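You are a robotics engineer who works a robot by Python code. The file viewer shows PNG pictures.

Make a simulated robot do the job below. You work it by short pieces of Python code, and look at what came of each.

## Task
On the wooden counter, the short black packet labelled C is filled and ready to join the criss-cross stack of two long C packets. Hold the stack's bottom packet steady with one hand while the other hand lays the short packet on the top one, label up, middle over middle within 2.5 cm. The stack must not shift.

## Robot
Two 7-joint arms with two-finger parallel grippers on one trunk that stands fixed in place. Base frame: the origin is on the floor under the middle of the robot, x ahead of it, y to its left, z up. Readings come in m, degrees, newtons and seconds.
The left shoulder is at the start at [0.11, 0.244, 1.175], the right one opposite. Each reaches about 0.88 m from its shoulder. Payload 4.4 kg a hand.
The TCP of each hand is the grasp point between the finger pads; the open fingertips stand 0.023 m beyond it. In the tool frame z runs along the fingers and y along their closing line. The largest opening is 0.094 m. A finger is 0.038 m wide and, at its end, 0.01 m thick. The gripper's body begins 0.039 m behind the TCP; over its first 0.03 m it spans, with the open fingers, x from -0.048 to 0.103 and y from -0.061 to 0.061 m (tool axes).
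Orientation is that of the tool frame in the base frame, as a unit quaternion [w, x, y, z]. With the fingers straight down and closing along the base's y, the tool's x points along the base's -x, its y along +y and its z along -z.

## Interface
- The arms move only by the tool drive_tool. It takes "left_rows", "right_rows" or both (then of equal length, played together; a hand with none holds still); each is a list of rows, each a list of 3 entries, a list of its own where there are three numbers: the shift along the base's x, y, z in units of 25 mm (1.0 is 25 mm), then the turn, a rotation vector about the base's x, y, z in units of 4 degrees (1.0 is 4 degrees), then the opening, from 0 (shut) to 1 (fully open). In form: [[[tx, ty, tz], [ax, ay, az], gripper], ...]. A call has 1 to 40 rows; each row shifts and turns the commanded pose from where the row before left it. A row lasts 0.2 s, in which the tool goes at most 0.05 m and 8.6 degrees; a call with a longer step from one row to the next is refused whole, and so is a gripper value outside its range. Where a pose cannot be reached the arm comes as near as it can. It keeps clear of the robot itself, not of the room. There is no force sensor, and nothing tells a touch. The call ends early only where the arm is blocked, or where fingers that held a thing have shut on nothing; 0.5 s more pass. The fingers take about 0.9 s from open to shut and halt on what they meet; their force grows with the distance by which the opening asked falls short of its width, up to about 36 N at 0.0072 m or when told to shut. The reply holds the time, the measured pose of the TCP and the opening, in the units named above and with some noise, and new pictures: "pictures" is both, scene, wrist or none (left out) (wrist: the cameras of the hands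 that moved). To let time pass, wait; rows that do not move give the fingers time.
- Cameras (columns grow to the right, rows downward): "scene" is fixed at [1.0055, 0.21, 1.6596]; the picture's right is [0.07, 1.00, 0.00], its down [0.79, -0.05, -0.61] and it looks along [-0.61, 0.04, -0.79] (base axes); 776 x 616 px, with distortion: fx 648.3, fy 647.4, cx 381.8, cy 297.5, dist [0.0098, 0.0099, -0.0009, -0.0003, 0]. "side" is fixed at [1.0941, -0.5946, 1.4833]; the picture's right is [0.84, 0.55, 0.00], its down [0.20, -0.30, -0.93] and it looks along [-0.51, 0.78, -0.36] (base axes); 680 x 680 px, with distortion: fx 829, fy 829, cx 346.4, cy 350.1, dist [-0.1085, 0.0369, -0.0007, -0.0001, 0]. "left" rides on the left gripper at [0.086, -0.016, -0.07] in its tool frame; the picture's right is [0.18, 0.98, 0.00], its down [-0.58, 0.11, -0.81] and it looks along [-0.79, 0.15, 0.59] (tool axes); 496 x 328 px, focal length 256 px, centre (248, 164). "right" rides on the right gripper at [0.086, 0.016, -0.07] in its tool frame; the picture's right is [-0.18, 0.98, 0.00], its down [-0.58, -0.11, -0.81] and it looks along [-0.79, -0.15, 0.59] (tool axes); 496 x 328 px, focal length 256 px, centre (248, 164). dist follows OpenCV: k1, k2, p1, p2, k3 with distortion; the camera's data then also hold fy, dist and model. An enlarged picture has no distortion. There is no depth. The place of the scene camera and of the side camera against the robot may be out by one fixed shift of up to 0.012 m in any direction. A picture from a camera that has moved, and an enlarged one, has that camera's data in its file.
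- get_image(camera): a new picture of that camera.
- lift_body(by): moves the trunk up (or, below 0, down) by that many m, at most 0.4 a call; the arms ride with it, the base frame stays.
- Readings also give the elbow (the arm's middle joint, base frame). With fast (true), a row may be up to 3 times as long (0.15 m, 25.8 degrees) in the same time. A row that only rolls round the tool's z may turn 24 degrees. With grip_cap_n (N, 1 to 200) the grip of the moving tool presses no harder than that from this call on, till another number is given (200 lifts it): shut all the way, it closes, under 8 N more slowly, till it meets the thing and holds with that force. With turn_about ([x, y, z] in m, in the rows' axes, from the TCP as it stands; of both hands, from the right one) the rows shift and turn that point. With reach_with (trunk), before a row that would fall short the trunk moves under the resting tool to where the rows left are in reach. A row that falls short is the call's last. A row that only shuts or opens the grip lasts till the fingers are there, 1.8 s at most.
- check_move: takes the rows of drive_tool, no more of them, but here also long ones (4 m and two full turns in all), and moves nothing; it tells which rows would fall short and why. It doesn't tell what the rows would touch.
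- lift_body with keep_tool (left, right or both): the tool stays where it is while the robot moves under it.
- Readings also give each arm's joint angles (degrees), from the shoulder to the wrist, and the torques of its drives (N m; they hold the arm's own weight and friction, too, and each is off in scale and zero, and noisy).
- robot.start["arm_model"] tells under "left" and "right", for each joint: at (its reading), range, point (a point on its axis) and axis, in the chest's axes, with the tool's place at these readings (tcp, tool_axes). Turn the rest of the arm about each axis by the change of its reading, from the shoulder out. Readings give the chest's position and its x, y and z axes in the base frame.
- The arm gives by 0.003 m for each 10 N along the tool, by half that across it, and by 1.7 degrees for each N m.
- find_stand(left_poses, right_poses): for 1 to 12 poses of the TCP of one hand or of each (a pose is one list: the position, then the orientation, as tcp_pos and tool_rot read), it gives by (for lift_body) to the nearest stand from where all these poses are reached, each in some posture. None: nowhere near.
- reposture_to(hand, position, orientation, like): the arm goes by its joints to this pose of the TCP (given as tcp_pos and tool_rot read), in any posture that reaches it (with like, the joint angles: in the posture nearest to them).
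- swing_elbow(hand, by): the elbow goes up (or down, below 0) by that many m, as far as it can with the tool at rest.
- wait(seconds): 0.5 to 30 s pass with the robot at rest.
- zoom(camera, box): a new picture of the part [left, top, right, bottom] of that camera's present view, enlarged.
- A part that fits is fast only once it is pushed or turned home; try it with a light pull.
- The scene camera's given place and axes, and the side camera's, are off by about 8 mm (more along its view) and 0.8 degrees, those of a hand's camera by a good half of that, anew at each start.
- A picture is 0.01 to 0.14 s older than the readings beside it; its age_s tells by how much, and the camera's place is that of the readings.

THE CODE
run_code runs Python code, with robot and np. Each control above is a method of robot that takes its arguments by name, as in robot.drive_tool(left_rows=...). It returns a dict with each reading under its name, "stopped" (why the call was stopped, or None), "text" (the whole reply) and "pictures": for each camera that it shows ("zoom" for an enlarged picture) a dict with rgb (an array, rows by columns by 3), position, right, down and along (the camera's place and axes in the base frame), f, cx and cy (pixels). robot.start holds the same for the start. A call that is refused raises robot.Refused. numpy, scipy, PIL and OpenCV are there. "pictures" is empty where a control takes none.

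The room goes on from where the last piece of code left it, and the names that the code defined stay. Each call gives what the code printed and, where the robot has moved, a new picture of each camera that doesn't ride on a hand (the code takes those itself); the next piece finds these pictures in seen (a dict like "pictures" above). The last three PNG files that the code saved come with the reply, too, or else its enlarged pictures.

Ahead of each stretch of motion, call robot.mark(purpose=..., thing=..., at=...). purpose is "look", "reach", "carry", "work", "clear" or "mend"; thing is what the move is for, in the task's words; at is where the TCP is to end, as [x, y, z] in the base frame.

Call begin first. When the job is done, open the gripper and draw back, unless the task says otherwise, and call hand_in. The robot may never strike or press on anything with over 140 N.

Request:
begin()

```text
The code runs in /workdir/runs/start0.
t: 0.0
left_tcp_pos: [0.351, 0.4513, 1.1862]
left_tool_rot: [0.0, 0.0, 1.0, -0.001]
left_gripper_width: 0.0941
left_joint angles: [-19.1, 86.7, 66.5, 130.3, 112.7, -115.2, 38.4]
left_joint torques: [3.87, 10.91, 5.54, -1.87, 0.03, -0.17, 0.16]
left_elbow: [0.0904, 0.62, 1.1903]
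right_tcp_pos: [0.4589, 0.0299, 1.2427]
right_tool_rot: [0.0, -0.001, 1.0, 0.001]
right_gripper_width: 0.0939
right_joint angles: [110.0, 35.6, -48.4, 110.5, -70.6, 111.4, -75.6]
right_joint torques: [21.8, 7.02, 9.51, -1.16, -0.1, -0.12, -0.07]
right_elbow: [0.5091, -0.2858, 1.2681]
trunk travel left (down, up): [-0.185, 0.203]
chest position: [0.0965, 0.0008, 1.178]
chest axes: [[0.9662, 0.0004, -0.2577], [-0.0004, 1.0, 0.0], [0.2577, 0.0001, 0.9662]]
at 0 s; pictures: scene, side
```

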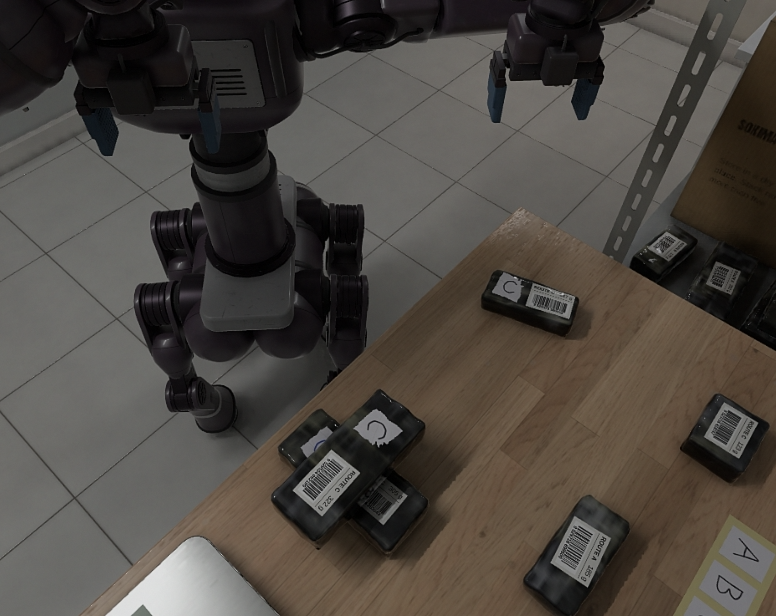

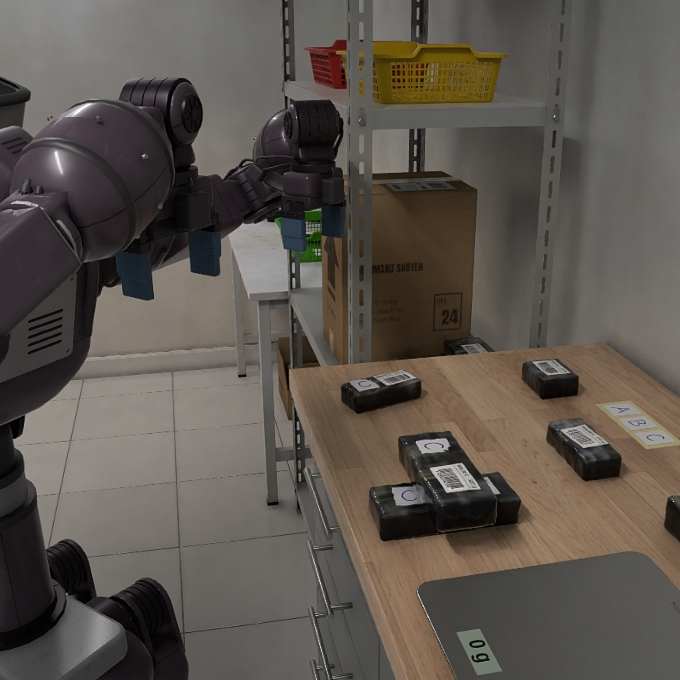

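```python
print(robot.start.keys())
for k,v in robot.start['pictures'].items():
    print(k,{a:b for a,b in v.items() if a!='rgb'})
print(robot.start['arm_model'])
from PIL import Image
Z={}
for n,(c,b) in {'a':('scene',[460,240,600,360]),'b':('scene',[250,370,450,570]),'c':('scene',[660,380,776,496])}.items():
    r=robot.zoom(camera=c,box=b)
    Z[n]=r['pictures']['zoom']
    print({a:b for a,b in Z[n].items() if a!='rgb'},Z[n]['rgb'].shape)
    Image.fromarray(Z[n]['rgb']).save(n+'.png')
```

```text
dict_keys(['stopped', 'text', 't', 'left_tcp_pos', 'left_tool_rot', 'left_gripper_width', 'left_joint angles', 'left_joint torques', 'left_elbow', 'right_tcp_pos', 'right_tool_rot', 'right_gripper_width', 'right_joint angles', 'right_joint torques', 'right_elbow', 'trunk travel left (down, up)', 'chest position', 'chest axes', 'pictures', 'arm_model'])
scene {'position': array([1.0055, 0.21  , 1.6596]), 'right': array([0.0652, 0.9979, 0.    ]), 'down': array([ 0.7904, -0.0516, -0.6105]), 'along': array([-0.6092,  0.0398, -0.792 ]), 'f': 648.3, 'cx': 381.8, 'cy': 297.5, 'fy': 647.4, 'dist': array([ 0.0098,  0.0099, -0.0009, -0.0003,  0.    ]), 'model': 'radial', 'age_s': 0.018}
right {'position': array([0.3711, 0.0477, 1.3133]), 'right': array([ 1.839e-01,  9.830e-01, -3.000e-04]), 'down': array([ 0.5812, -0.1084,  0.8066]), 'along': array([ 0.7927, -0.1485, -0.5912]), 'f': 255.5, 'cx': 248.0, 'cy': 164.0, 'age_s': 0.03}
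left {'position': array([0.2634, 0.4352, 1.255 ]), 'right': array([-1.846e-01,  9.828e-01,  4.000e-04]), 'down': array([0.5816, 0.1089, 0.8061]), 'along': array([ 0.7922,  0.1489, -0.5918]), 'f': 255.5, 'cx': 248.0, 'cy': 164.0, 'age_s': 0.039}
side {'position': array([ 1.0941, -0.5946,  1.4833]), 'right': array([0.8382, 0.5454, 0.    ]), 'down': array([ 0.1984, -0.305 , -0.9315]), 'along': array([-0.508 ,  0.7808, -0.3638]), 'f': 829.0, 'cx': 346.4, 'cy': 350.1, 'fy': 829.0, 'dist': array([-1.085e-01,  3.690e-02, -7.000e-04, -1.000e-04,  0.000e+00]), 'model': 'radial', 'age_s': 0.02}
{'left': {'at': [-19.1, 86.74, 66.47, 130.26, 112.72, -115.17, 38.35], 'range': [[-66.0, 170.0], [-23.0, 147.0], [-147.0, 147.0], [2.0, 144.0], [-164.0, 164.0], [-115.0, 115.0], [-172.0, 172.0]], 'point': [[0.02, 0.1708, 0.0], [0.0129, 0.2444, 0.0011], [0.0, 0.3559, -0.0032], [-0.0091, 0.6194, 0.0104], [0.0654, 0.5835, 0.0904], [0.2008, 0.4515, 0.2299], [0.215, 0.4515, 0.1767]], 'axis': [[0.0, -0.9553, -0.2955], [0.9449, 0.0967, -0.3126], [0.1143, -0.9927, 0.0384], [0.7439, 0.0599, -0.6656], [-0.5763, 0.5616, -0.5936], [-0.5993, -0.7843, -0.1602], [-0.2577, -0.0004, 0.9662]], 'slides': [False, False, False, False, False, False, False], 'tcp': [0.2426, 0.4515, 0.0734], 'tool_axes': [[-0.9662, -0.0002, -0.2577], [-0.0003, 1.0, 0.0003], [0.2577, 0.0004, -0.9662]]}, 'right': {'at': [110.04, 35.61, -48.4, 110.53, -70.64, 111.36, -75.61], 'range': [[-66.0, 170.0], [-23.0, 147.0], [-147.0, 147.0], [2.0, 144.0], [-164.0, 164.0], [-115.0, 115.0], [-172.0, 172.0]], 'point': [[0.02, -0.1708, 0.0], [0.0405, -0.2361, 0.028], [0.1406, -0.2592, 0.0734], [0.374, -0.2851, 0.194], [0.3653, -0.1816, 0.2435], [0.2906, 0.0304, 0.3122], [0.3048, 0.0304, 0.2591]], 'axis': [[0.0, -0.9553, 0.2955], [0.3427, -0.2776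, -0.8975], [0.8913, -0.2059, 0.4041], [-0.4534, -0.4154, 0.7886], [-0.3177, 0.902, 0.2924], [-0.936, -0.249, -0.249], [0.257, 0.0001, -0.9664]], 'slides': [False, False, False, False, False, False, False], 'tcp': [0.3323, 0.0304, 0.1557], 'tool_axes': [[-0.9664, -0.0005, -0.257], [-0.0005, 1.0, -0.0001], [0.257, 0.0001, -0.9664]]}}
{'position': array([1.0055, 0.21  , 1.6596]), 'right': array([0.0652, 0.9979, 0.    ]), 'down': array([ 0.7904, -0.0516, -0.6105]), 'along': array([-0.6092,  0.0398, -0.792 ]), 'f': 3322.3, 'cx': -371.2, 'cy': 294.9, 'age_s': 0.018} (616, 776, 3)
{'position': array([1.0055, 0.21  , 1.6596]), 'right': array([0.0652, 0.9979, 0.    ]), 'down': array([ 0.7904, -0.0516, -0.6105]), 'along': array([-0.6092,  0.0398, -0.792 ]), 'f': 1995.6, 'cx': 485.8, 'cy': -223.6, 'age_s': 0.018} (616, 776, 3)
{'position': array([1.0055, 0.21  , 1.6596]), 'right': array([0.0652, 0.9979, 0.    ]), 'down': array([ 0.7904, -0.0516, -0.6105]), 'along': array([-0.6092,  0.0398, -0.792 ]), 'f': 3442.0, 'cx': -1370.9, 'cy': -437.9, 'age_s': 0.018} (616, 776, 3)
at 0 s; pictures: a.png, b.png, c.png
```

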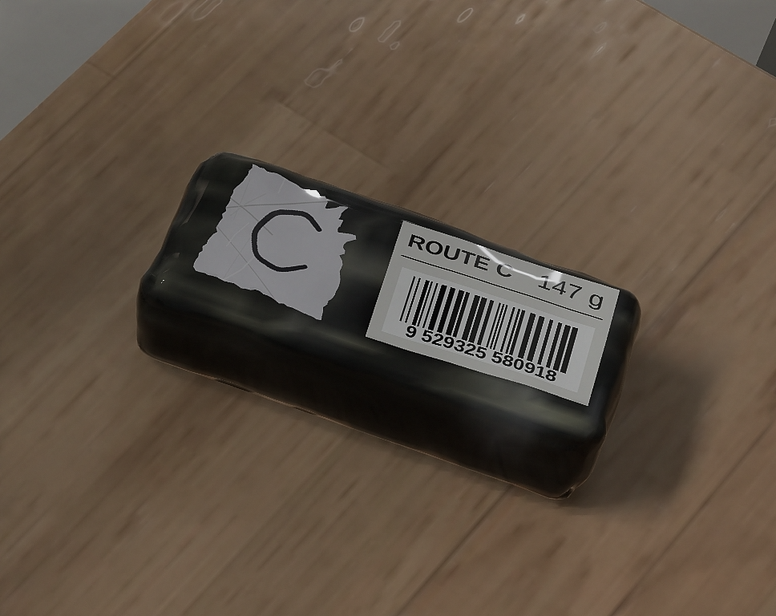

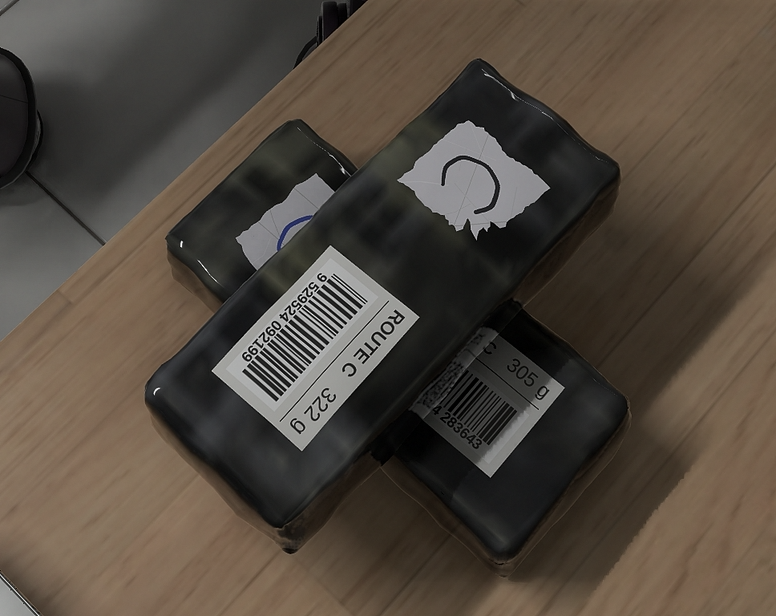

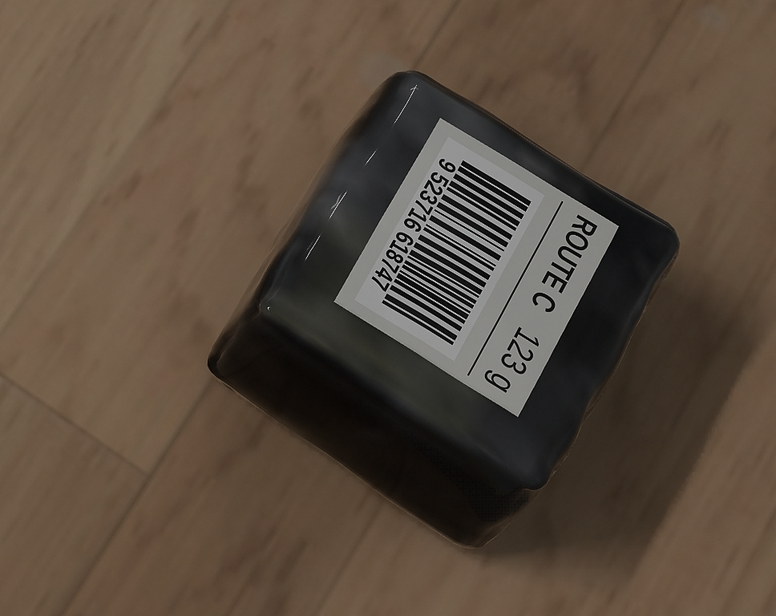

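```python
for n,(c,b) in {'d':('side',[325,335,440,450]),'e':('side',[355,400,535,580]),'f':('side',[500,340,680,560])}.items():
    r=robot.zoom(camera=c,box=b)
    Z[n]=r['pictures']['zoom']
    print({a:b for a,b in Z[n].items() if a!='rgb'},Z[n]['rgb'].shape)
    Image.fromarray(Z[n]['rgb']).save(n+'.png')
```

```text
{'position': array([ 1.0941, -0.5946,  1.4833]), 'right': array([0.8382, 0.5454, 0.    ]), 'down': array([ 0.1984, -0.305 , -0.9315]), 'along': array([-0.508 ,  0.7808, -0.3638]), 'f': 4885.6, 'cx': 126.3, 'cy': 89.2, 'age_s': 0.02} (680, 680, 3)
{'position': array([ 1.0941, -0.5946,  1.4833]), 'right': array([0.8382, 0.5454, 0.    ]), 'down': array([ 0.1984, -0.305 , -0.9315]), 'along': array([-0.508 ,  0.7808, -0.3638]), 'f': 3075.0, 'cx': -30.9, 'cy': -185.3, 'age_s': 0.02} (680, 680, 3)
{'position': array([ 1.0941, -0.5946,  1.4833]), 'right': array([0.8382, 0.5454, 0.    ]), 'down': array([ 0.1984, -0.305 , -0.9315]), 'along': array([-0.508 ,  0.7808, -0.3638]), 'f': 2500.7, 'cx': -408.3, 'cy': 30.5, 'age_s': 0.02} (680, 680, 3)
at 0 s; pictures: d.png, e.png, f.png
```

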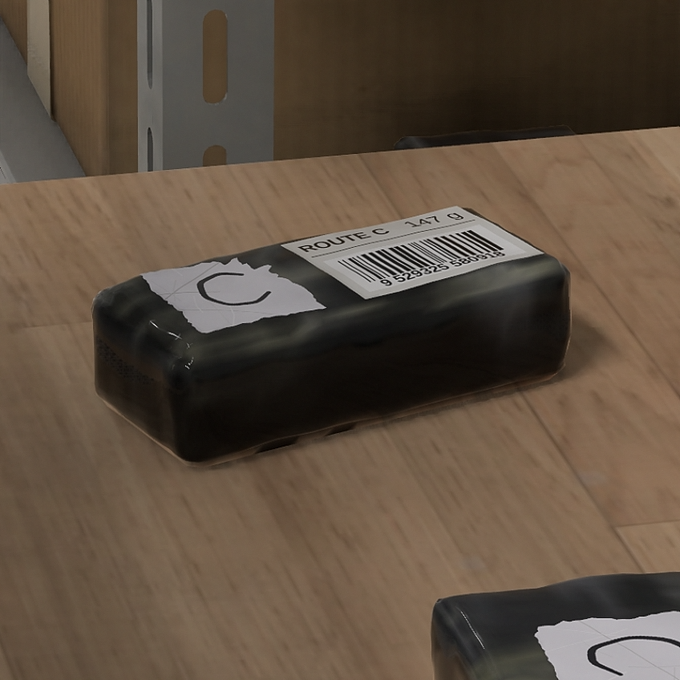

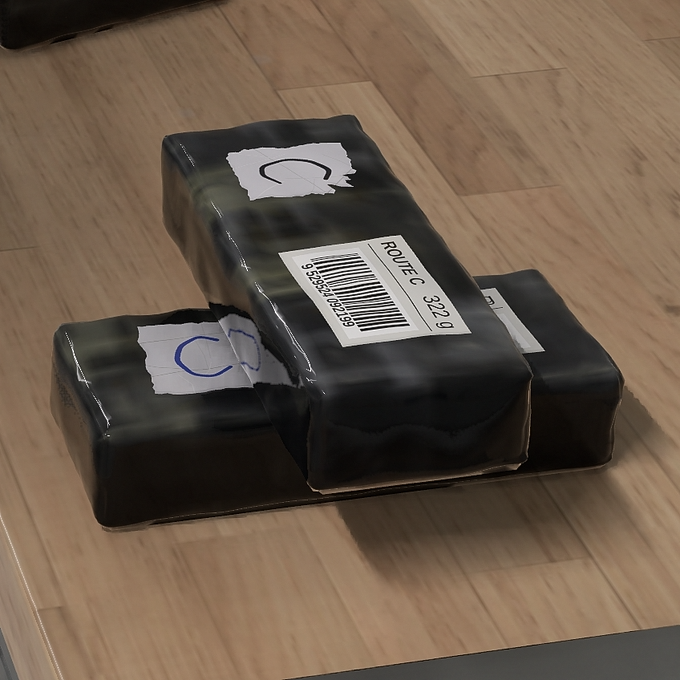

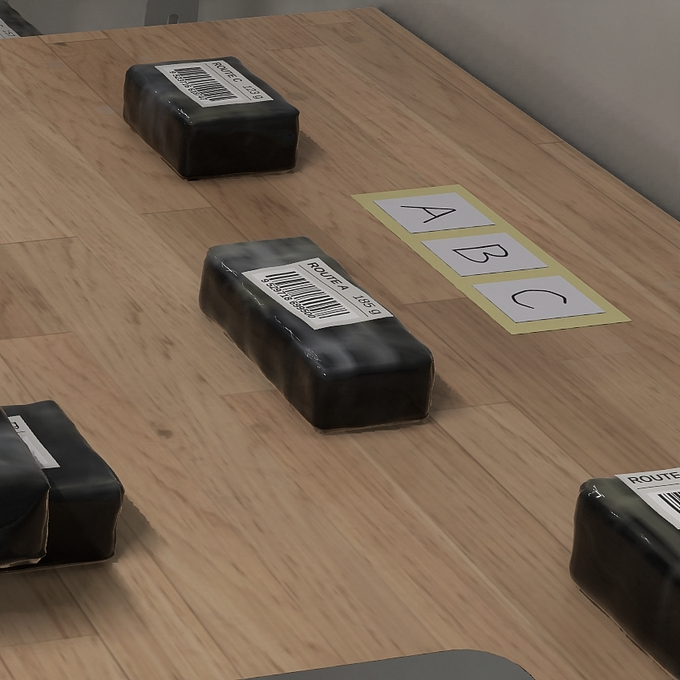

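```python
import cv2
def ray(p,u,v):
    if 'dist' in p:
        K=np.array([[p['f'],0,p['cx']],[0,p['fy'],p['cy']],[0,0,1]])
        x,y=cv2.undistortPoints(np.array([[[u,v]]],float),K,np.array(p['dist'])).ravel()
    else:
        x=(u-p['cx'])/p['f'];y=(v-p['cy'])/p['f']
    d=p['along']+x*p['right']+y*p['down']
    return np.array(p['position']),d/np.linalg.norm(d)
def tri(*rs):
    A=np.zeros((3,3));b=np.zeros(3)
    for o,d in rs:
        M=np.eye(3)-np.outer(d,d);A+=M;b+=M@o
    X=np.linalg.solve(A,b)
    return X,[np.linalg.norm(np.cross(X-o,d)) for o,d in rs]
def onz(p,u,v,z):
    o,d=ray(p,u,v);return o+d*(z-o[2])/d[2]
def proj(p,X):
    d=np.array(X)-p['position'];x=d@p['right']/(d@p['along']);y=d@p['down']/(d@p['along'])
    if 'dist' in p:
        k1,k2,p1,p2,k3=p['dist'];r2=x*x+y*y;s=1+k1*r2+k2*r2*r2
        x,y=x*s+2*p1*x*y+p2*(r2+2*x*x),y*s+p1*(r2+2*y*y)+2*p2*x*y
    return np.array([p['cx']+p['f']*x,p['cy']+p.get('fy',p['f'])*y])
np.set_printoptions(precision=4,suppress=True)
pairs={'s_route_TL':('a',(403,221),'d',(280,244)),'s_TR':('a',(619,288),'d',(459,206)),'s_BR':('a',(588,405),'d',(545,253)),'s_BL':('a',(366,336),'d',(366,299)),
's_C_BR':('a',(321,320),'d',(326,307)),'s_C_TL':('a',(253,164),'d',(142,275)),
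't1':('b',(331,246),'e',(279,253)),'t2':('b',(419,317),'e',(401,235)),'t3':('b',(303,450),'e',(471,332)),'t4':('b',(212,372),'e',(342,347)),
'tc1':('b',(469,121),'e',(227,155)),'tc2':('b',(550,188),'e',(340,143)),'tc3':('b',(398,180),'e',(251,200)),
'b1':('b',(565,388),'e',(544,350)),'bc':('b',(317,174),'e',(138,327)),'bc2':('b',(236,238),'e',(155,393))}
for k,(a,pa,b,pb) in pairs.items():
    print(k,*tri(ray(Z[a],*pa),ray(Z[b],*pb)))
for k,(pa,pb) in {'q1':((441,119),(155,66)),'q2':((618,226),(222,60)),'q3':((518,416),(273,99)),'q4':((334,300),(203,107))}.items():
    print(k,*tri(ray(Z['c'],*pa),ray(Z['f'],*pb)))
P=robot.start['pictures']
print('corner',*tri(ray(P['scene'],521,207),ray(P['side'],289,369)))
for c in ['left','right']:
    Image.fromarray(P[c]['rgb']).resize((992,656),Image.LANCZOS).save(c+'.png')
```

```text
s_route_TL [0.4587 0.4557 0.9602] [np.float64(0.002175588695973643), np.float64(0.0021755886959736194)]
s_TR [0.4844 0.5089 0.9589] [np.float64(0.0024871705292773007), np.float64(0.0024871705292773185)]
s_BR [0.5215 0.4912 0.9593] [np.float64(0.0020563814145843923), np.float64(0.002056381414584512)]
s_BL [0.496  0.4383 0.9593] [np.float64(0.002331147506356641), np.float64(0.002331147506356512)]
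s_C_BR [0.4902 0.4274 0.9596] [np.float64(0.002287705759503401), np.float64(0.0022877057595031424)]
s_C_TL [0.4369 0.4191 0.9598] [np.float64(0.002972424644971923), np.float64(0.0029724246449718723)]
t1 [0.7072 0.1756 1.0014] [np.float64(0.002737412511528088), np.float64(0.0027374125115280923)]
t2 [0.7355 0.2053 1.0024] [np.float64(0.0025363930754887095), np.float64(0.0025363930754887403)]
t3 [0.7782 0.1649 1.0009] [np.float64(0.002481452290809714), np.float64(0.0024814522908097924)]
t4 [0.7501 0.1346 1.0018] [np.float64(0.0024890559953613784), np.float64(0.0024890559953613593)]
tc1 [0.6607 0.227  1.0004] [np.float64(0.002604718378486314), np.float64(0.0026047183784861884)]
tc2 [0.6895 0.2543 1.0009] [np.float64(0.0024147454633607823), np.float64(0.0024147454633608664)]
tc3 [0.684  0.2001 1.0024] [np.float64(0.0028217547856162883), np.float64(0.002821754785616196)]
b1 [0.7548 0.258  0.9463] [np.float64(0.013993241995066368), np.float64(0.013993241995066246)]
bc [0.6602 0.1688 0.9629] [np.float64(0.0030765823708554796), np.float64(0.003076582370855686)]
bc2 [0.6841 0.1382 0.9621] [np.float64(0.0031348483640961373), np.float64(0.0031348483640960987)]
q1 [0.6573 0.6448 0.9639] [np.float64(0.0008117237945524925), np.float64(0.0008117237945523935)]
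q2 [0.6854 0.6739 0.9636] [np.float64(0.0004405147377278616), np.float64(0.0004405147377278376)]
q3 [0.728  0.6335 0.9643] [np.float64(0.0005210917972489331), np.float64(0.0005210917972491213)]
q4 [0.6994 0.6044 0.9637] [np.float64(0.0010824422678564801), np.float64(0.001082442267856512)]
corner [0.2703 0.483  0.9206] [np.float64(0.001874670494887455), np.float64(0.001874670494887561)]
at 0 s; pictures: left.png, right.png
```

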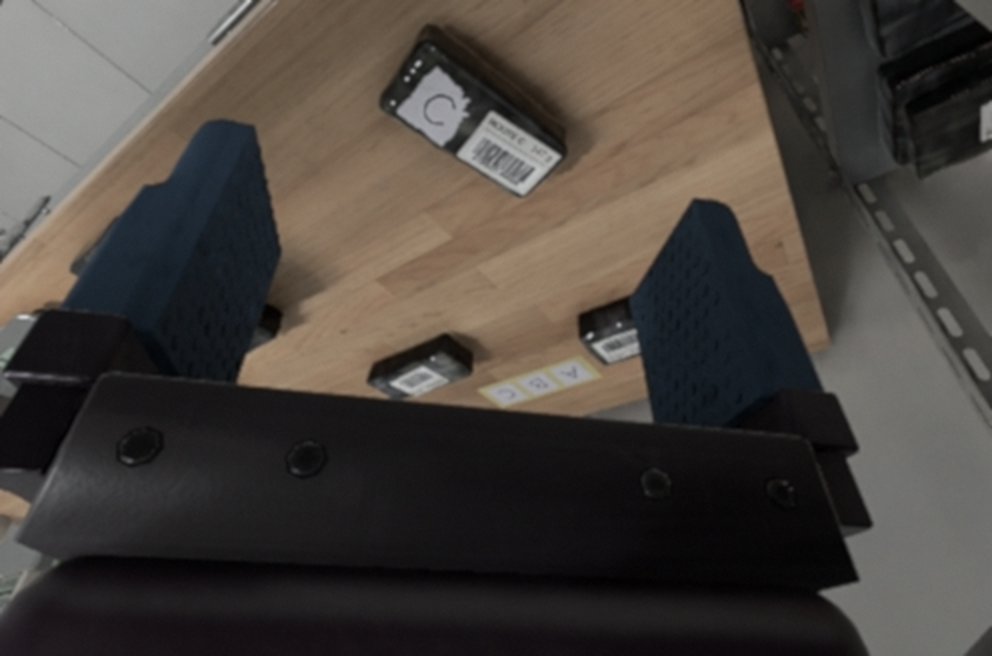

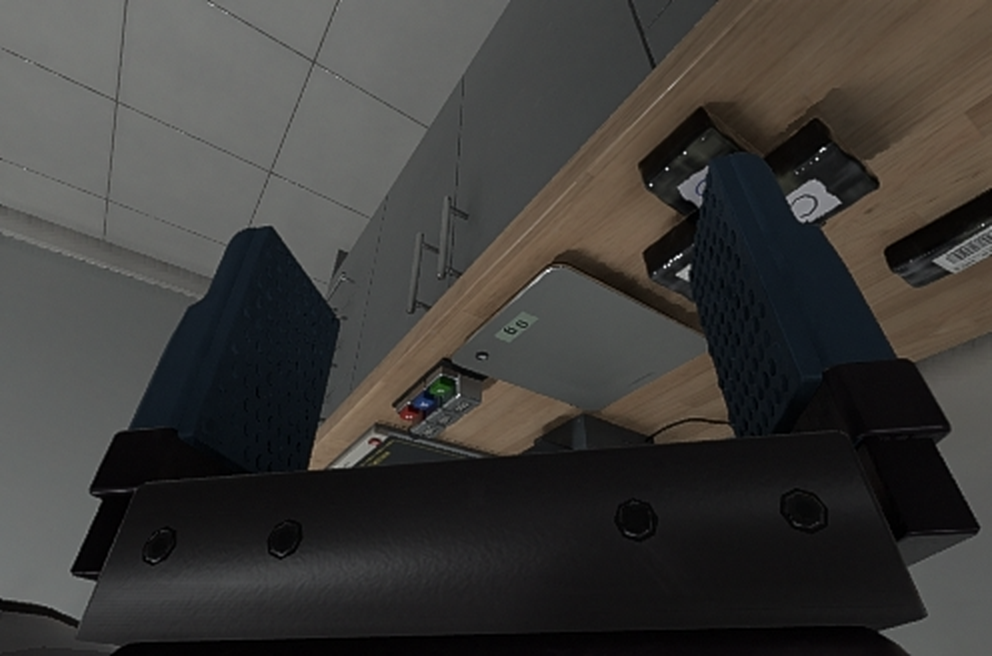

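```python
def zm(n,c,b):
    r=robot.zoom(camera=c,box=b)
    Z[n]=r['pictures']['zoom']
    Image.fromarray(Z[n]['rgb']).save(n+'.png'); print(n,Z[n]['rgb'].shape)
zm('g','left',[180,5,300,105])
zm('h','right',[310,40,450,160])
zm('i','left',[170,140,330,215])
```

```text
g (328, 496, 3)
h (328, 496, 3)
i (328, 496, 3)
at 0 s; pictures: g.png, h.png, i.png
```

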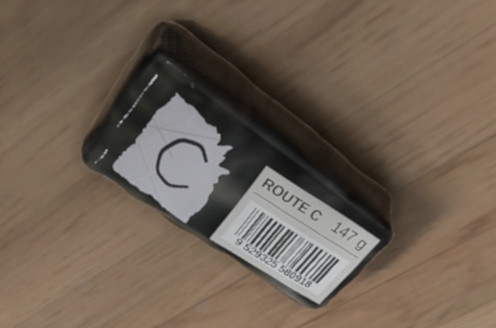

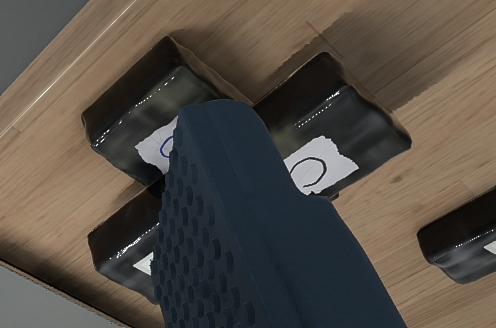

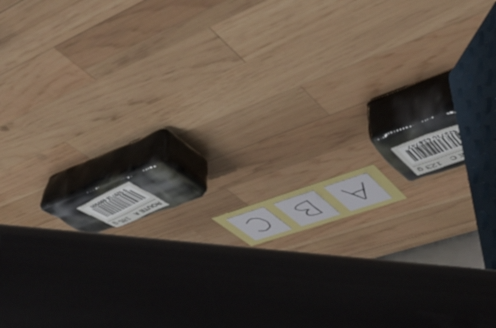

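```python
zm('j','scene',[470,20,620,140])
zm('k','scene',[65,50,235,180])
zm('l','side',[105,130,355,330])
```

```text
j (616, 776, 3)
k (616, 776, 3)
l (680, 680, 3)
at 0 s; pictures: j.png, k.png, l.png
```

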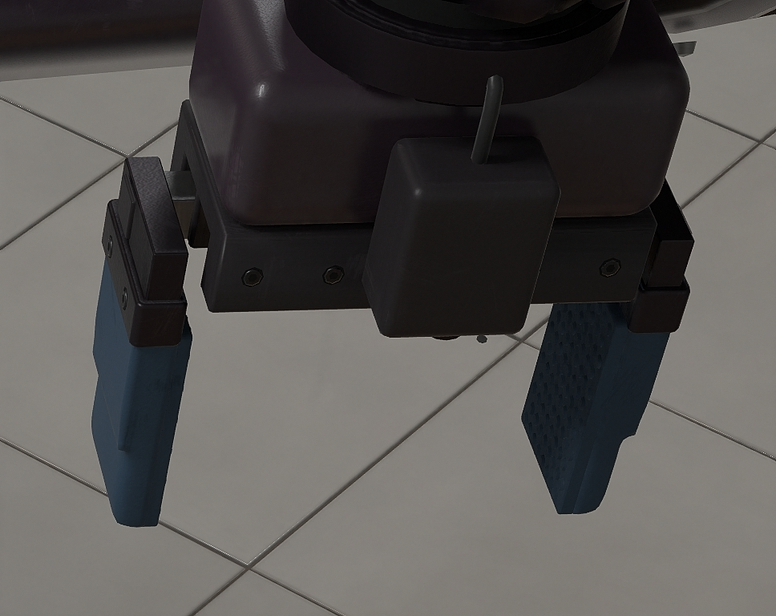

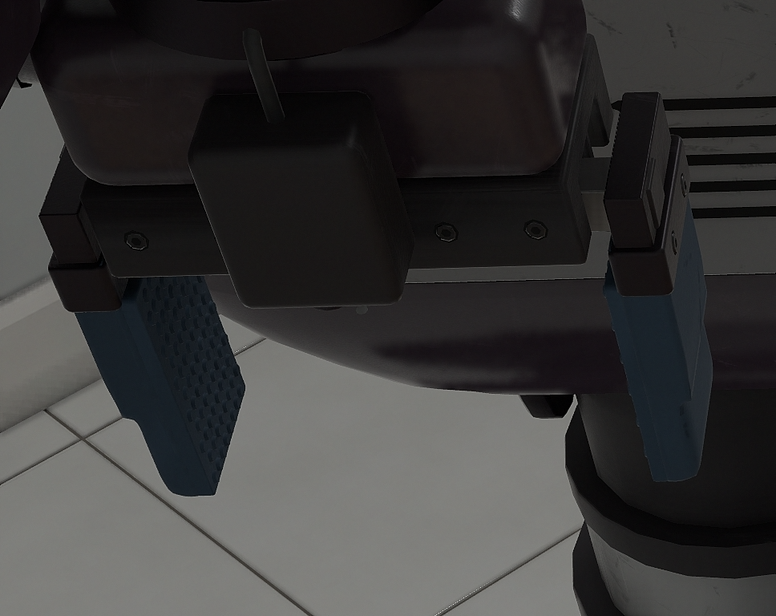

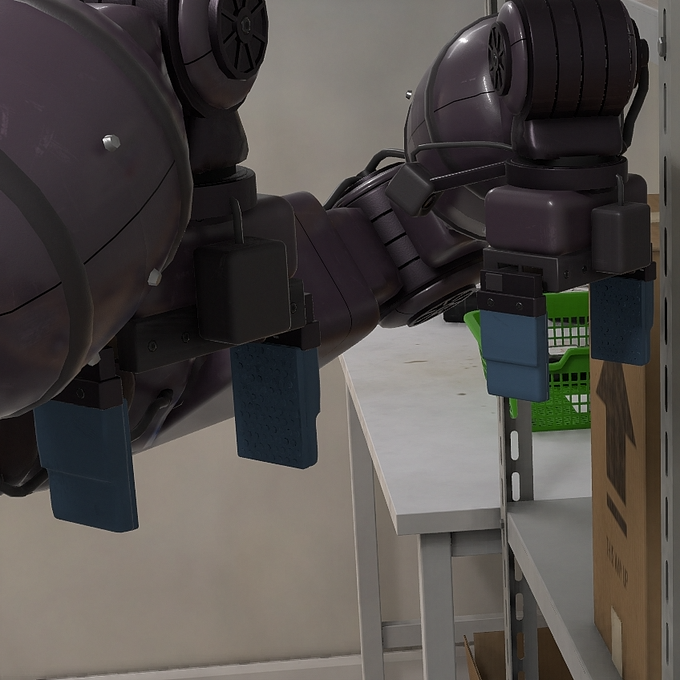

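```python
from scipy.spatial.transform import Rotation as Rot
from scipy.optimize import least_squares
def q2R(q): return Rot.from_quat([q[1],q[2],q[3],q[0]])
def R2q(R):
    q=R.as_quat();return [float(q[3]),float(q[0]),float(q[1]),float(q[2])]
S=robot.start
L0=np.array(S['left_tcp_pos']);R0=np.array(S['right_tcp_pos'])
cam={'a':'scene','b':'scene','c':'scene','j':'scene','k':'scene','d':'side','e':'side','f':'side','l':'side','g':'left','i':'left','h':'right','scene':'scene','side':'side'}
Z['scene']=P['scene'];Z['side']=P['side']
known=[('j',(158,526),L0+[.019,-.047,-.023]),('j',(560,514),L0+[.019,.047,-.023]),('j',(521,420),L0+[-.019,.047,-.023]),
('k',(215,495),R0+[.019,-.047,-.023]),('k',(245,388),R0+[-.019,-.047,-.023]),('k',(652,481),R0+[.019,.047,-.023]),
('l',(303,469),R0+[.019,.047,-.023]),('l',(238,457),R0+[-.019,.047,-.023]),('l',(138,528),R0+[.019,-.047,-.023]),
('l',(643,365),L0+[.019,.047,-.023]),('l',(591,359),L0+[-.019,.047,-.023]),('l',(549,400),L0+[.019,-.047,-.023])]
for n,uv,X in known: print(n,uv,proj(Z[n],X))
obs={}
for k,(a,pa,b,pb) in pairs.items():
    if k!='b1': obs[k]=[(a,pa),(b,pb)]
for k,(pa,pb) in {'q1':((441,119),(155,66)),'q2':((618,226),(222,60)),'q3':((518,416),(273,99)),'q4':((334,300),(203,107))}.items(): obs[k]=[('c',pa),('f',pb)]
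obs['s_route_TL'].append(('g',(266,166)));obs['s_TR'].append(('g',(380,240)));obs['s_BR'].append(('g',(319,304)));obs['s_BL'].append(('g',(210,238)));obs['s_C_BR'].append(('g',(186,222)));obs['s_C_TL'].append(('g',(177,93)))
obs['q4'].append(('i',(391,149)));obs['q3'].append(('i',(418,176)))
obs['tc1'].append(('h',(322,136)));obs['tc2'].append(('h',(358,167)));obs['bc2'].append(('h',(134,146)))
obs['y1']=[('f',(351,195)),('i',(372,165))];obs['y2']=[('f',(460,184)),('i',(406,198))];obs['y3']=[('f',(632,321)),('i',(251,246))];obs['y4']=[('f',(513,334)),('i',(212,218))]
cams=['scene','side','left','right']
def adj(p,x):
    q=dict(p);R=Rot.from_rotvec(x[3:]).as_matrix()
    B=np.array([p['right'],p['down'],p['along']]).T
    q['position']=p['position']+B@x[:3];B=B@R
    q['right'],q['down'],q['along']=B.T
    return q
def ba():
    keys=list(obs)
    x0=np.concatenate([np.zeros(24)]+[tri(*[ray(Z[n],*uv) for n,uv in obs[k]])[0] for k in keys])
    def res(x):
        C={n:adj(Z[n],x[6*cams.index(c):6*cams.index(c)+6]) for n,c in cam.items()}
        r=[]
        for i,c in enumerate(cams):
            s=(.009,.8) if i<2 else (.003,.4)
            r+=list(x[6*i:6*i+3]/s[0])+list(x[6*i+3:6*i+6]/np.radians(s[1]))
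        for n,uv,X in known: r+=list((proj(C[n],X)-uv)/4)
        for j,k in enumerate(keys):
            for n,uv in obs[k]: r+=list((proj(C[n],x[24+3*j:27+3*j])-uv)/1.5)
        return np.array(r)
    s=least_squares(res,x0,loss='soft_l1',x_scale=.01)
    x=s.x;print(x[:24].reshape(4,6),s.cost,np.abs(s.fun).max())
    pts={k:x[24+3*j:27+3*j] for j,k in enumerate(keys)}
    cx={c:x[6*i:6*i+6] for i,c in enumerate(cams)}
    return cx,pts,{n:adj(Z[n],cx[c]) for n,c in cam.items()}
CX,pts,C=ba()
for k in pts: print(k,pts[k])
print('corner',tri(ray(C['scene'],521,207),ray(C['side'],289,369)))
```

```text
j (158, 526) [195.599  538.7325]
j (560, 514) [587.5253 522.4924]
j (521, 420) [547.9331 425.2282]
k (215, 495) [272.2163 527.2373]
k (245, 388) [301.2046 417.4735]
k (652, 481) [698.5943 508.9963]
l (303, 469) [299.2803 472.2525]
l (238, 457) [232.3146 458.6164]
l (138, 528) [136.4608 529.7016]
l (643, 365) [638.5612 369.4237]
l (591, 359) [586.7261 361.3143]
l (549, 400) [547.5204 402.5266]
[[ 0.0068  0.0006  0.0072 -0.0024  0.0054 -0.0104]
 [ 0.0014  0.0024 -0.0003  0.0004 -0.0035  0.0057]
 [ 0.0022  0.0027  0.0026 -0.0053  0.0017 -0.0012]
 [-0.0001 -0.0027  0.0008  0.0037 -0.0005 -0.0021]] 9.610427248438581 1.362884058142356
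s_route_TL [0.4484 0.4695 0.949 ]
s_TR [0.4739 0.5237 0.9473]
s_BR [0.5117 0.5059 0.9478]
s_BL [0.4861 0.4521 0.9478]
s_C_BR [0.4802 0.4411 0.948 ]
s_C_TL [0.4265 0.4323 0.9485]
t1 [0.7009 0.1873 0.9894]
t2 [0.7294 0.2174 0.9904]
t3 [0.7727 0.177  0.9885]
t4 [0.7443 0.1461 0.9895]
tc1 [0.654  0.2388 0.9891]
tc2 [0.6826 0.2669 0.989 ]
tc3 [0.6773 0.2119 0.9906]
bc [0.6531 0.1805 0.9501]
bc2 [0.6773 0.1496 0.9491]
q1 [0.6477 0.664  0.9509]
q2 [0.676  0.6944 0.9501]
q3 [0.7195 0.6532 0.9509]
q4 [0.6906 0.623  0.9508]
y1 [0.7701 0.6397 0.9115]
y2 [0.8151 0.6851 0.9112]
y3 [0.9273 0.5725 0.9106]
y4 [0.8826 0.5284 0.9105]
corner (array([0.2579, 0.4963, 0.9095]), [np.float64(0.0012973064733463454), np.float64(0.0012973064733462782)])
at 0 s; pictures: none, as the robot has not moved
```

```python
print('short',[onz(C['a'],*p,.944) for p in [(212,150),(642,290),(600,440),(136,290)]])
print('short bottom',[onz(C['a'],*p,.912) for p in [(138,352),(575,502)]],[onz(C['d'],*p,.912) for p in [(95,395),(188,467),(567,372)]])
print('top',[onz(C['b'],*p,.986) for p in [(478,55),(623,168),(283,532),(142,390)]])
print('top e',[onz(C['e'],*p,.986) for p in [(161,138),(355,114),(534,375),(312,400)]])
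print('bot',[onz(C['b'],*p,.946) for p in [(297,117),(163,238),(505,565),(630,405)]])
print('bot e',[onz(C['e'],*p,.946) for p in [(53,325),(100,440),(625,375),(536,268)]])
def boxpts(b):
    cx,cy,ang,l,w,z0,z1=b;u=np.array([np.cos(np.radians(ang)),np.sin(np.radians(ang)),0]);v=np.array([-u[1],u[0],0])
    return [np.array([cx,cy,z])+a*l/2*u+c*w/2*v for z in(z0,z1) for a,c in[(-1,-1),(1,-1),(1,1),(-1,1)]]
def overlay(p,boxes,sc=1):
    im=cv2.resize(np.clip(p['rgb']*1.5,0,255).astype(np.uint8),None,fx=sc,fy=sc,interpolation=cv2.INTER_CUBIC)
    for b in boxes:
        q=[tuple(np.round(proj(p,X)*sc).astype(int).tolist()) for X in boxpts(b)]
        for i in range(4):
            for a,c in[(i,(i+1)%4),(4+i,4+(i+1)%4),(i,i+4)]: cv2.line(im,q[a],q[c],(0,255,0),1,cv2.LINE_AA)
    return im
```

```text
short [array([0.4169, 0.4231, 0.944 ]), array([0.4719, 0.5313, 0.944 ]), array([0.5202, 0.5081, 0.944 ]), array([0.4647, 0.3943, 0.944 ])]
short bottom [array([0.4621, 0.3995, 0.912 ]), array([0.5183, 0.5096, 0.912 ])] [array([0.4151, 0.4261, 0.912 ]), array([0.4613, 0.4013, 0.912 ]), array([0.518 , 0.5091, 0.912 ])]
top [array([0.6247, 0.244 , 0.986 ]), array([0.6747, 0.2943, 0.986 ]), array([0.7982, 0.1702, 0.986 ]), array([0.7481, 0.1222, 0.986 ])]
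top e [array([0.6257, 0.2425, 0.986 ]), array([0.6745, 0.2953, 0.986 ]), array([0.7975, 0.1682, 0.986 ]), array([0.7476, 0.1198, 0.986 ])]
bot [array([0.626 , 0.1726, 0.946 ]), array([0.6744, 0.1219, 0.946 ]), array([0.8014, 0.2433, 0.946 ]), array([0.7483, 0.2919, 0.946 ])]
bot e [array([0.6248, 0.1725, 0.946 ]), array([0.674 , 0.1209, 0.946 ]), array([0.7984, 0.2457, 0.946 ]), array([0.746 , 0.2949, 0.946 ])]
at 0 s; pictures: none, as the robot has not moved
```

```python
BS=[.4675,.4665,63.5,.124,.054,.910,.948]
BT=[.7113,.2070,-45,.175,.071,.950,.990]
BB=[.7118,.2079,44.7,.174,.071,.910,.950]
Image.fromarray(np.hstack([overlay(C['a'],[BS]),overlay(C['d'],[BS])[:616]])).save('o1.png')
Image.fromarray(np.hstack([overlay(C['b'],[BT,BB]),overlay(C['e'],[BT,BB])[:616]])).save('o2.png')
Image.fromarray(np.hstack([overlay(C['g'],[BS],1.5),overlay(C['h'],[BT,BB],1.5)])).save('o3.png')
print('scale',tri(ray(C['scene'],197,537),ray(C['side'],420,586)))
print('edge',onz(C['scene'],80,612,.91),onz(C['scene'],400,322,.91))
print('post',tri(ray(C['scene'],722,0),ray(C['side'],360,200)), onz(C['scene'],615,255,.85))
```

```text
scale (array([0.77  , 0.0393, 0.9394]), [np.float64(0.000253716941646659), np.float64(0.0002537169416465036)])
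edge [ 0.8307 -0.0802  0.91  ] [0.478  0.2822 0.91  ]
post (array([0.2592, 0.697 , 1.2106]), [np.float64(0.03392143603660569), np.float64(0.03392143603660547)]) [0.3192 0.6526 0.85  ]
at 0 s; pictures: o1.png, o2.png, o3.png
```

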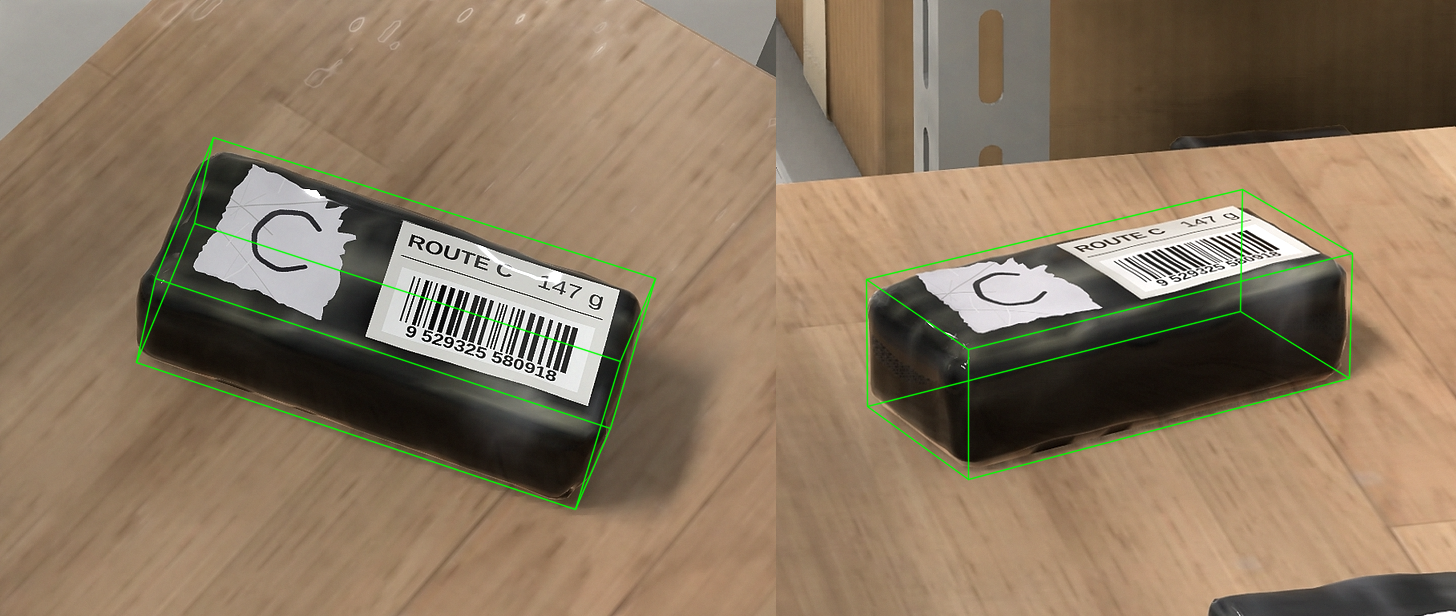

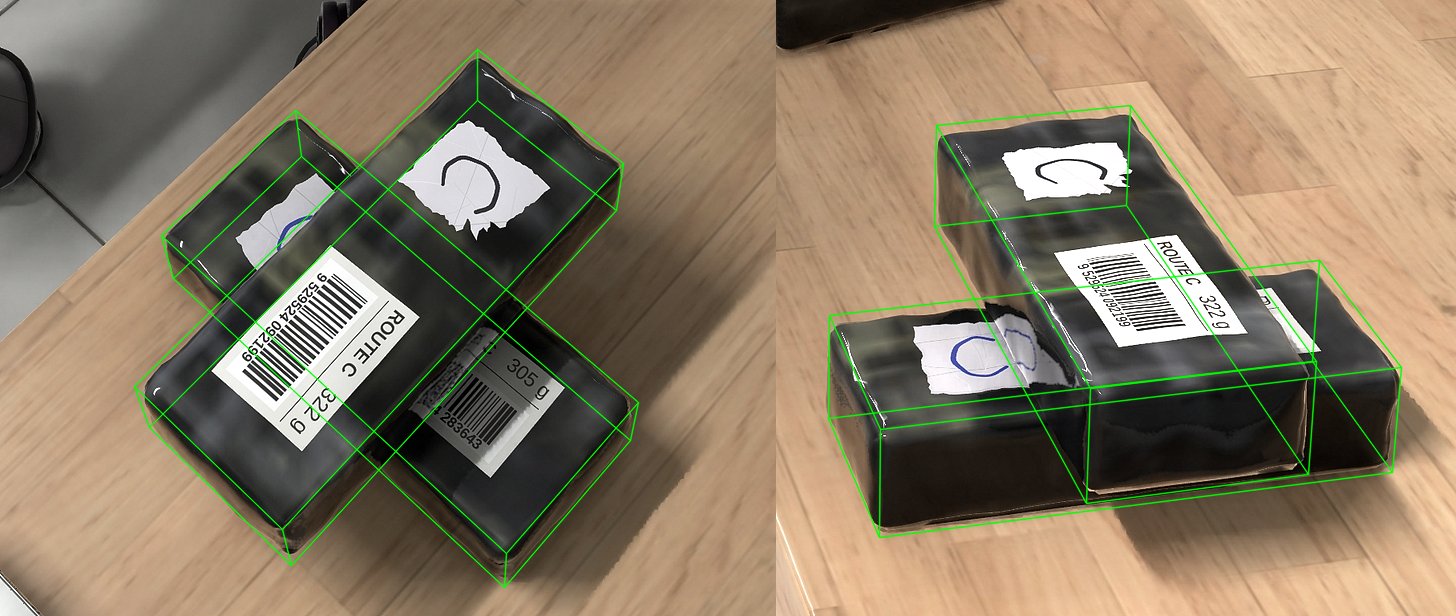

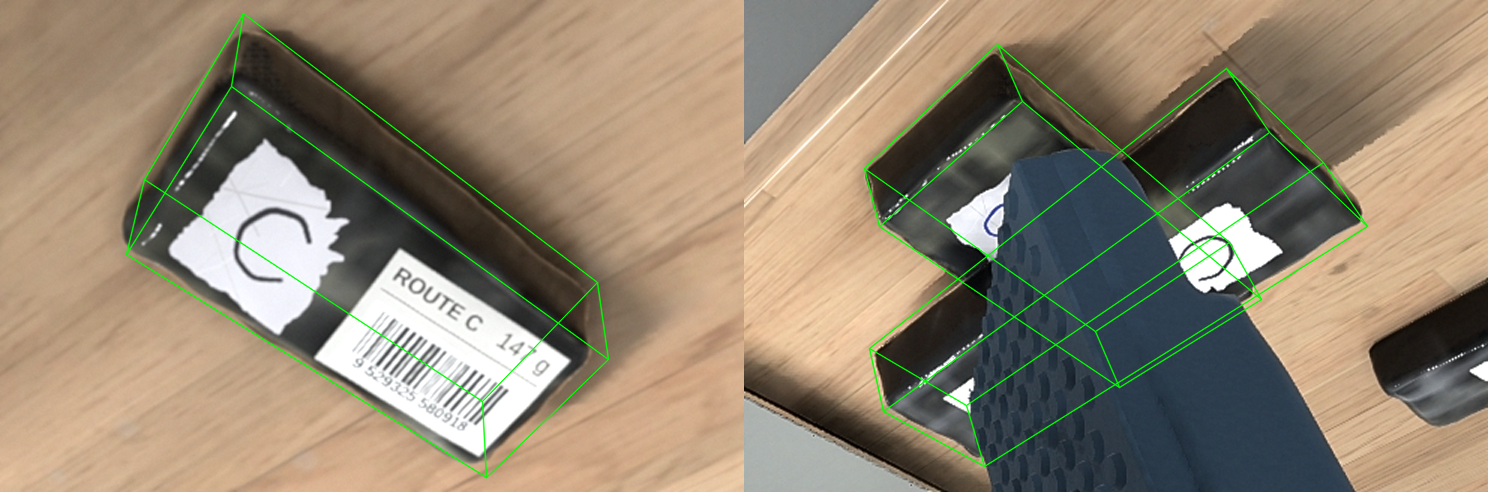

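```python
zm('m','scene',[580,0,776,280])
zm('n','side',[220,60,420,380])
zm('o','side',[270,430,450,680])
def ori(yaw,tilt=0):
    return Rot.from_euler('z',yaw,degrees=True)*Rot.from_euler('y',-tilt,degrees=True)*q2R([0,0,1,0])
def row(p0,r0,p1,r1,g): return [((np.array(p1)-p0)/.025).tolist(),(np.degrees((r1*r0.inv()).as_rotvec())/4).tolist(),g]
u=np.array([np.cos(np.radians(44.7)),np.sin(np.radians(44.7)),0])
RG=np.array([BB[0],BB[1],.944])-.076*u; RR=ori(44.7,60)
LG=np.array([.468,.466,.939]);LR=ori(63.5)
LP=np.array([BT[0],BT[1],1.019]);LPR=ori(45)
print(RG)
r=robot.check_move(right_rows=[row(R0,q2R(S['right_tool_rot']),RG,RR,1)]);print(r)
r=robot.check_move(left_rows=[row(L0,q2R(S['left_tool_rot']),LG,LR,1),row(LG,LR,LG+[0,0,.12],LR,1),row(LG+[0,0,.12],LR,LP,LPR,1)]);print(r)
print(robot.find_stand(left_poses=[list(LG)+R2q(LR),list(LP)+R2q(LPR)],right_poses=[list(RG)+R2q(RR)]*2))
```

```text
m (616, 776, 3)
n (680, 680, 3)
o (680, 680, 3)
[0.6578 0.1544 0.944 ]
{'stopped': None, 'text': 'every row is in reach', 'every row is in reach': '', 'pictures': {}}
{'stopped': None, 'text': 'left hand would fall short: row 3 (row 3: joint 1, 2 at its end (1 is at the shoulder); short by 0.095 m and 5.0 degrees; another posture of the arm reaches the last pose; with reach_with the robot looks for a place from which the rows are in reach)', 'left hand would fall short': 'row 3 (row 3: joint 1, 2 at its end (1 is at the shoulder); short by 0.095 m and 5.0 degrees; another posture of the arm reaches the last pose; with reach_with the robot looks for a place from which the rows are in reach)', 'pictures': {}}
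{'stopped': None, 'text': 'by: -0.1', 'by': -0.1, 'pictures': {}}
at 0 s; pictures: scene, side, m.png, n.png, o.png
```

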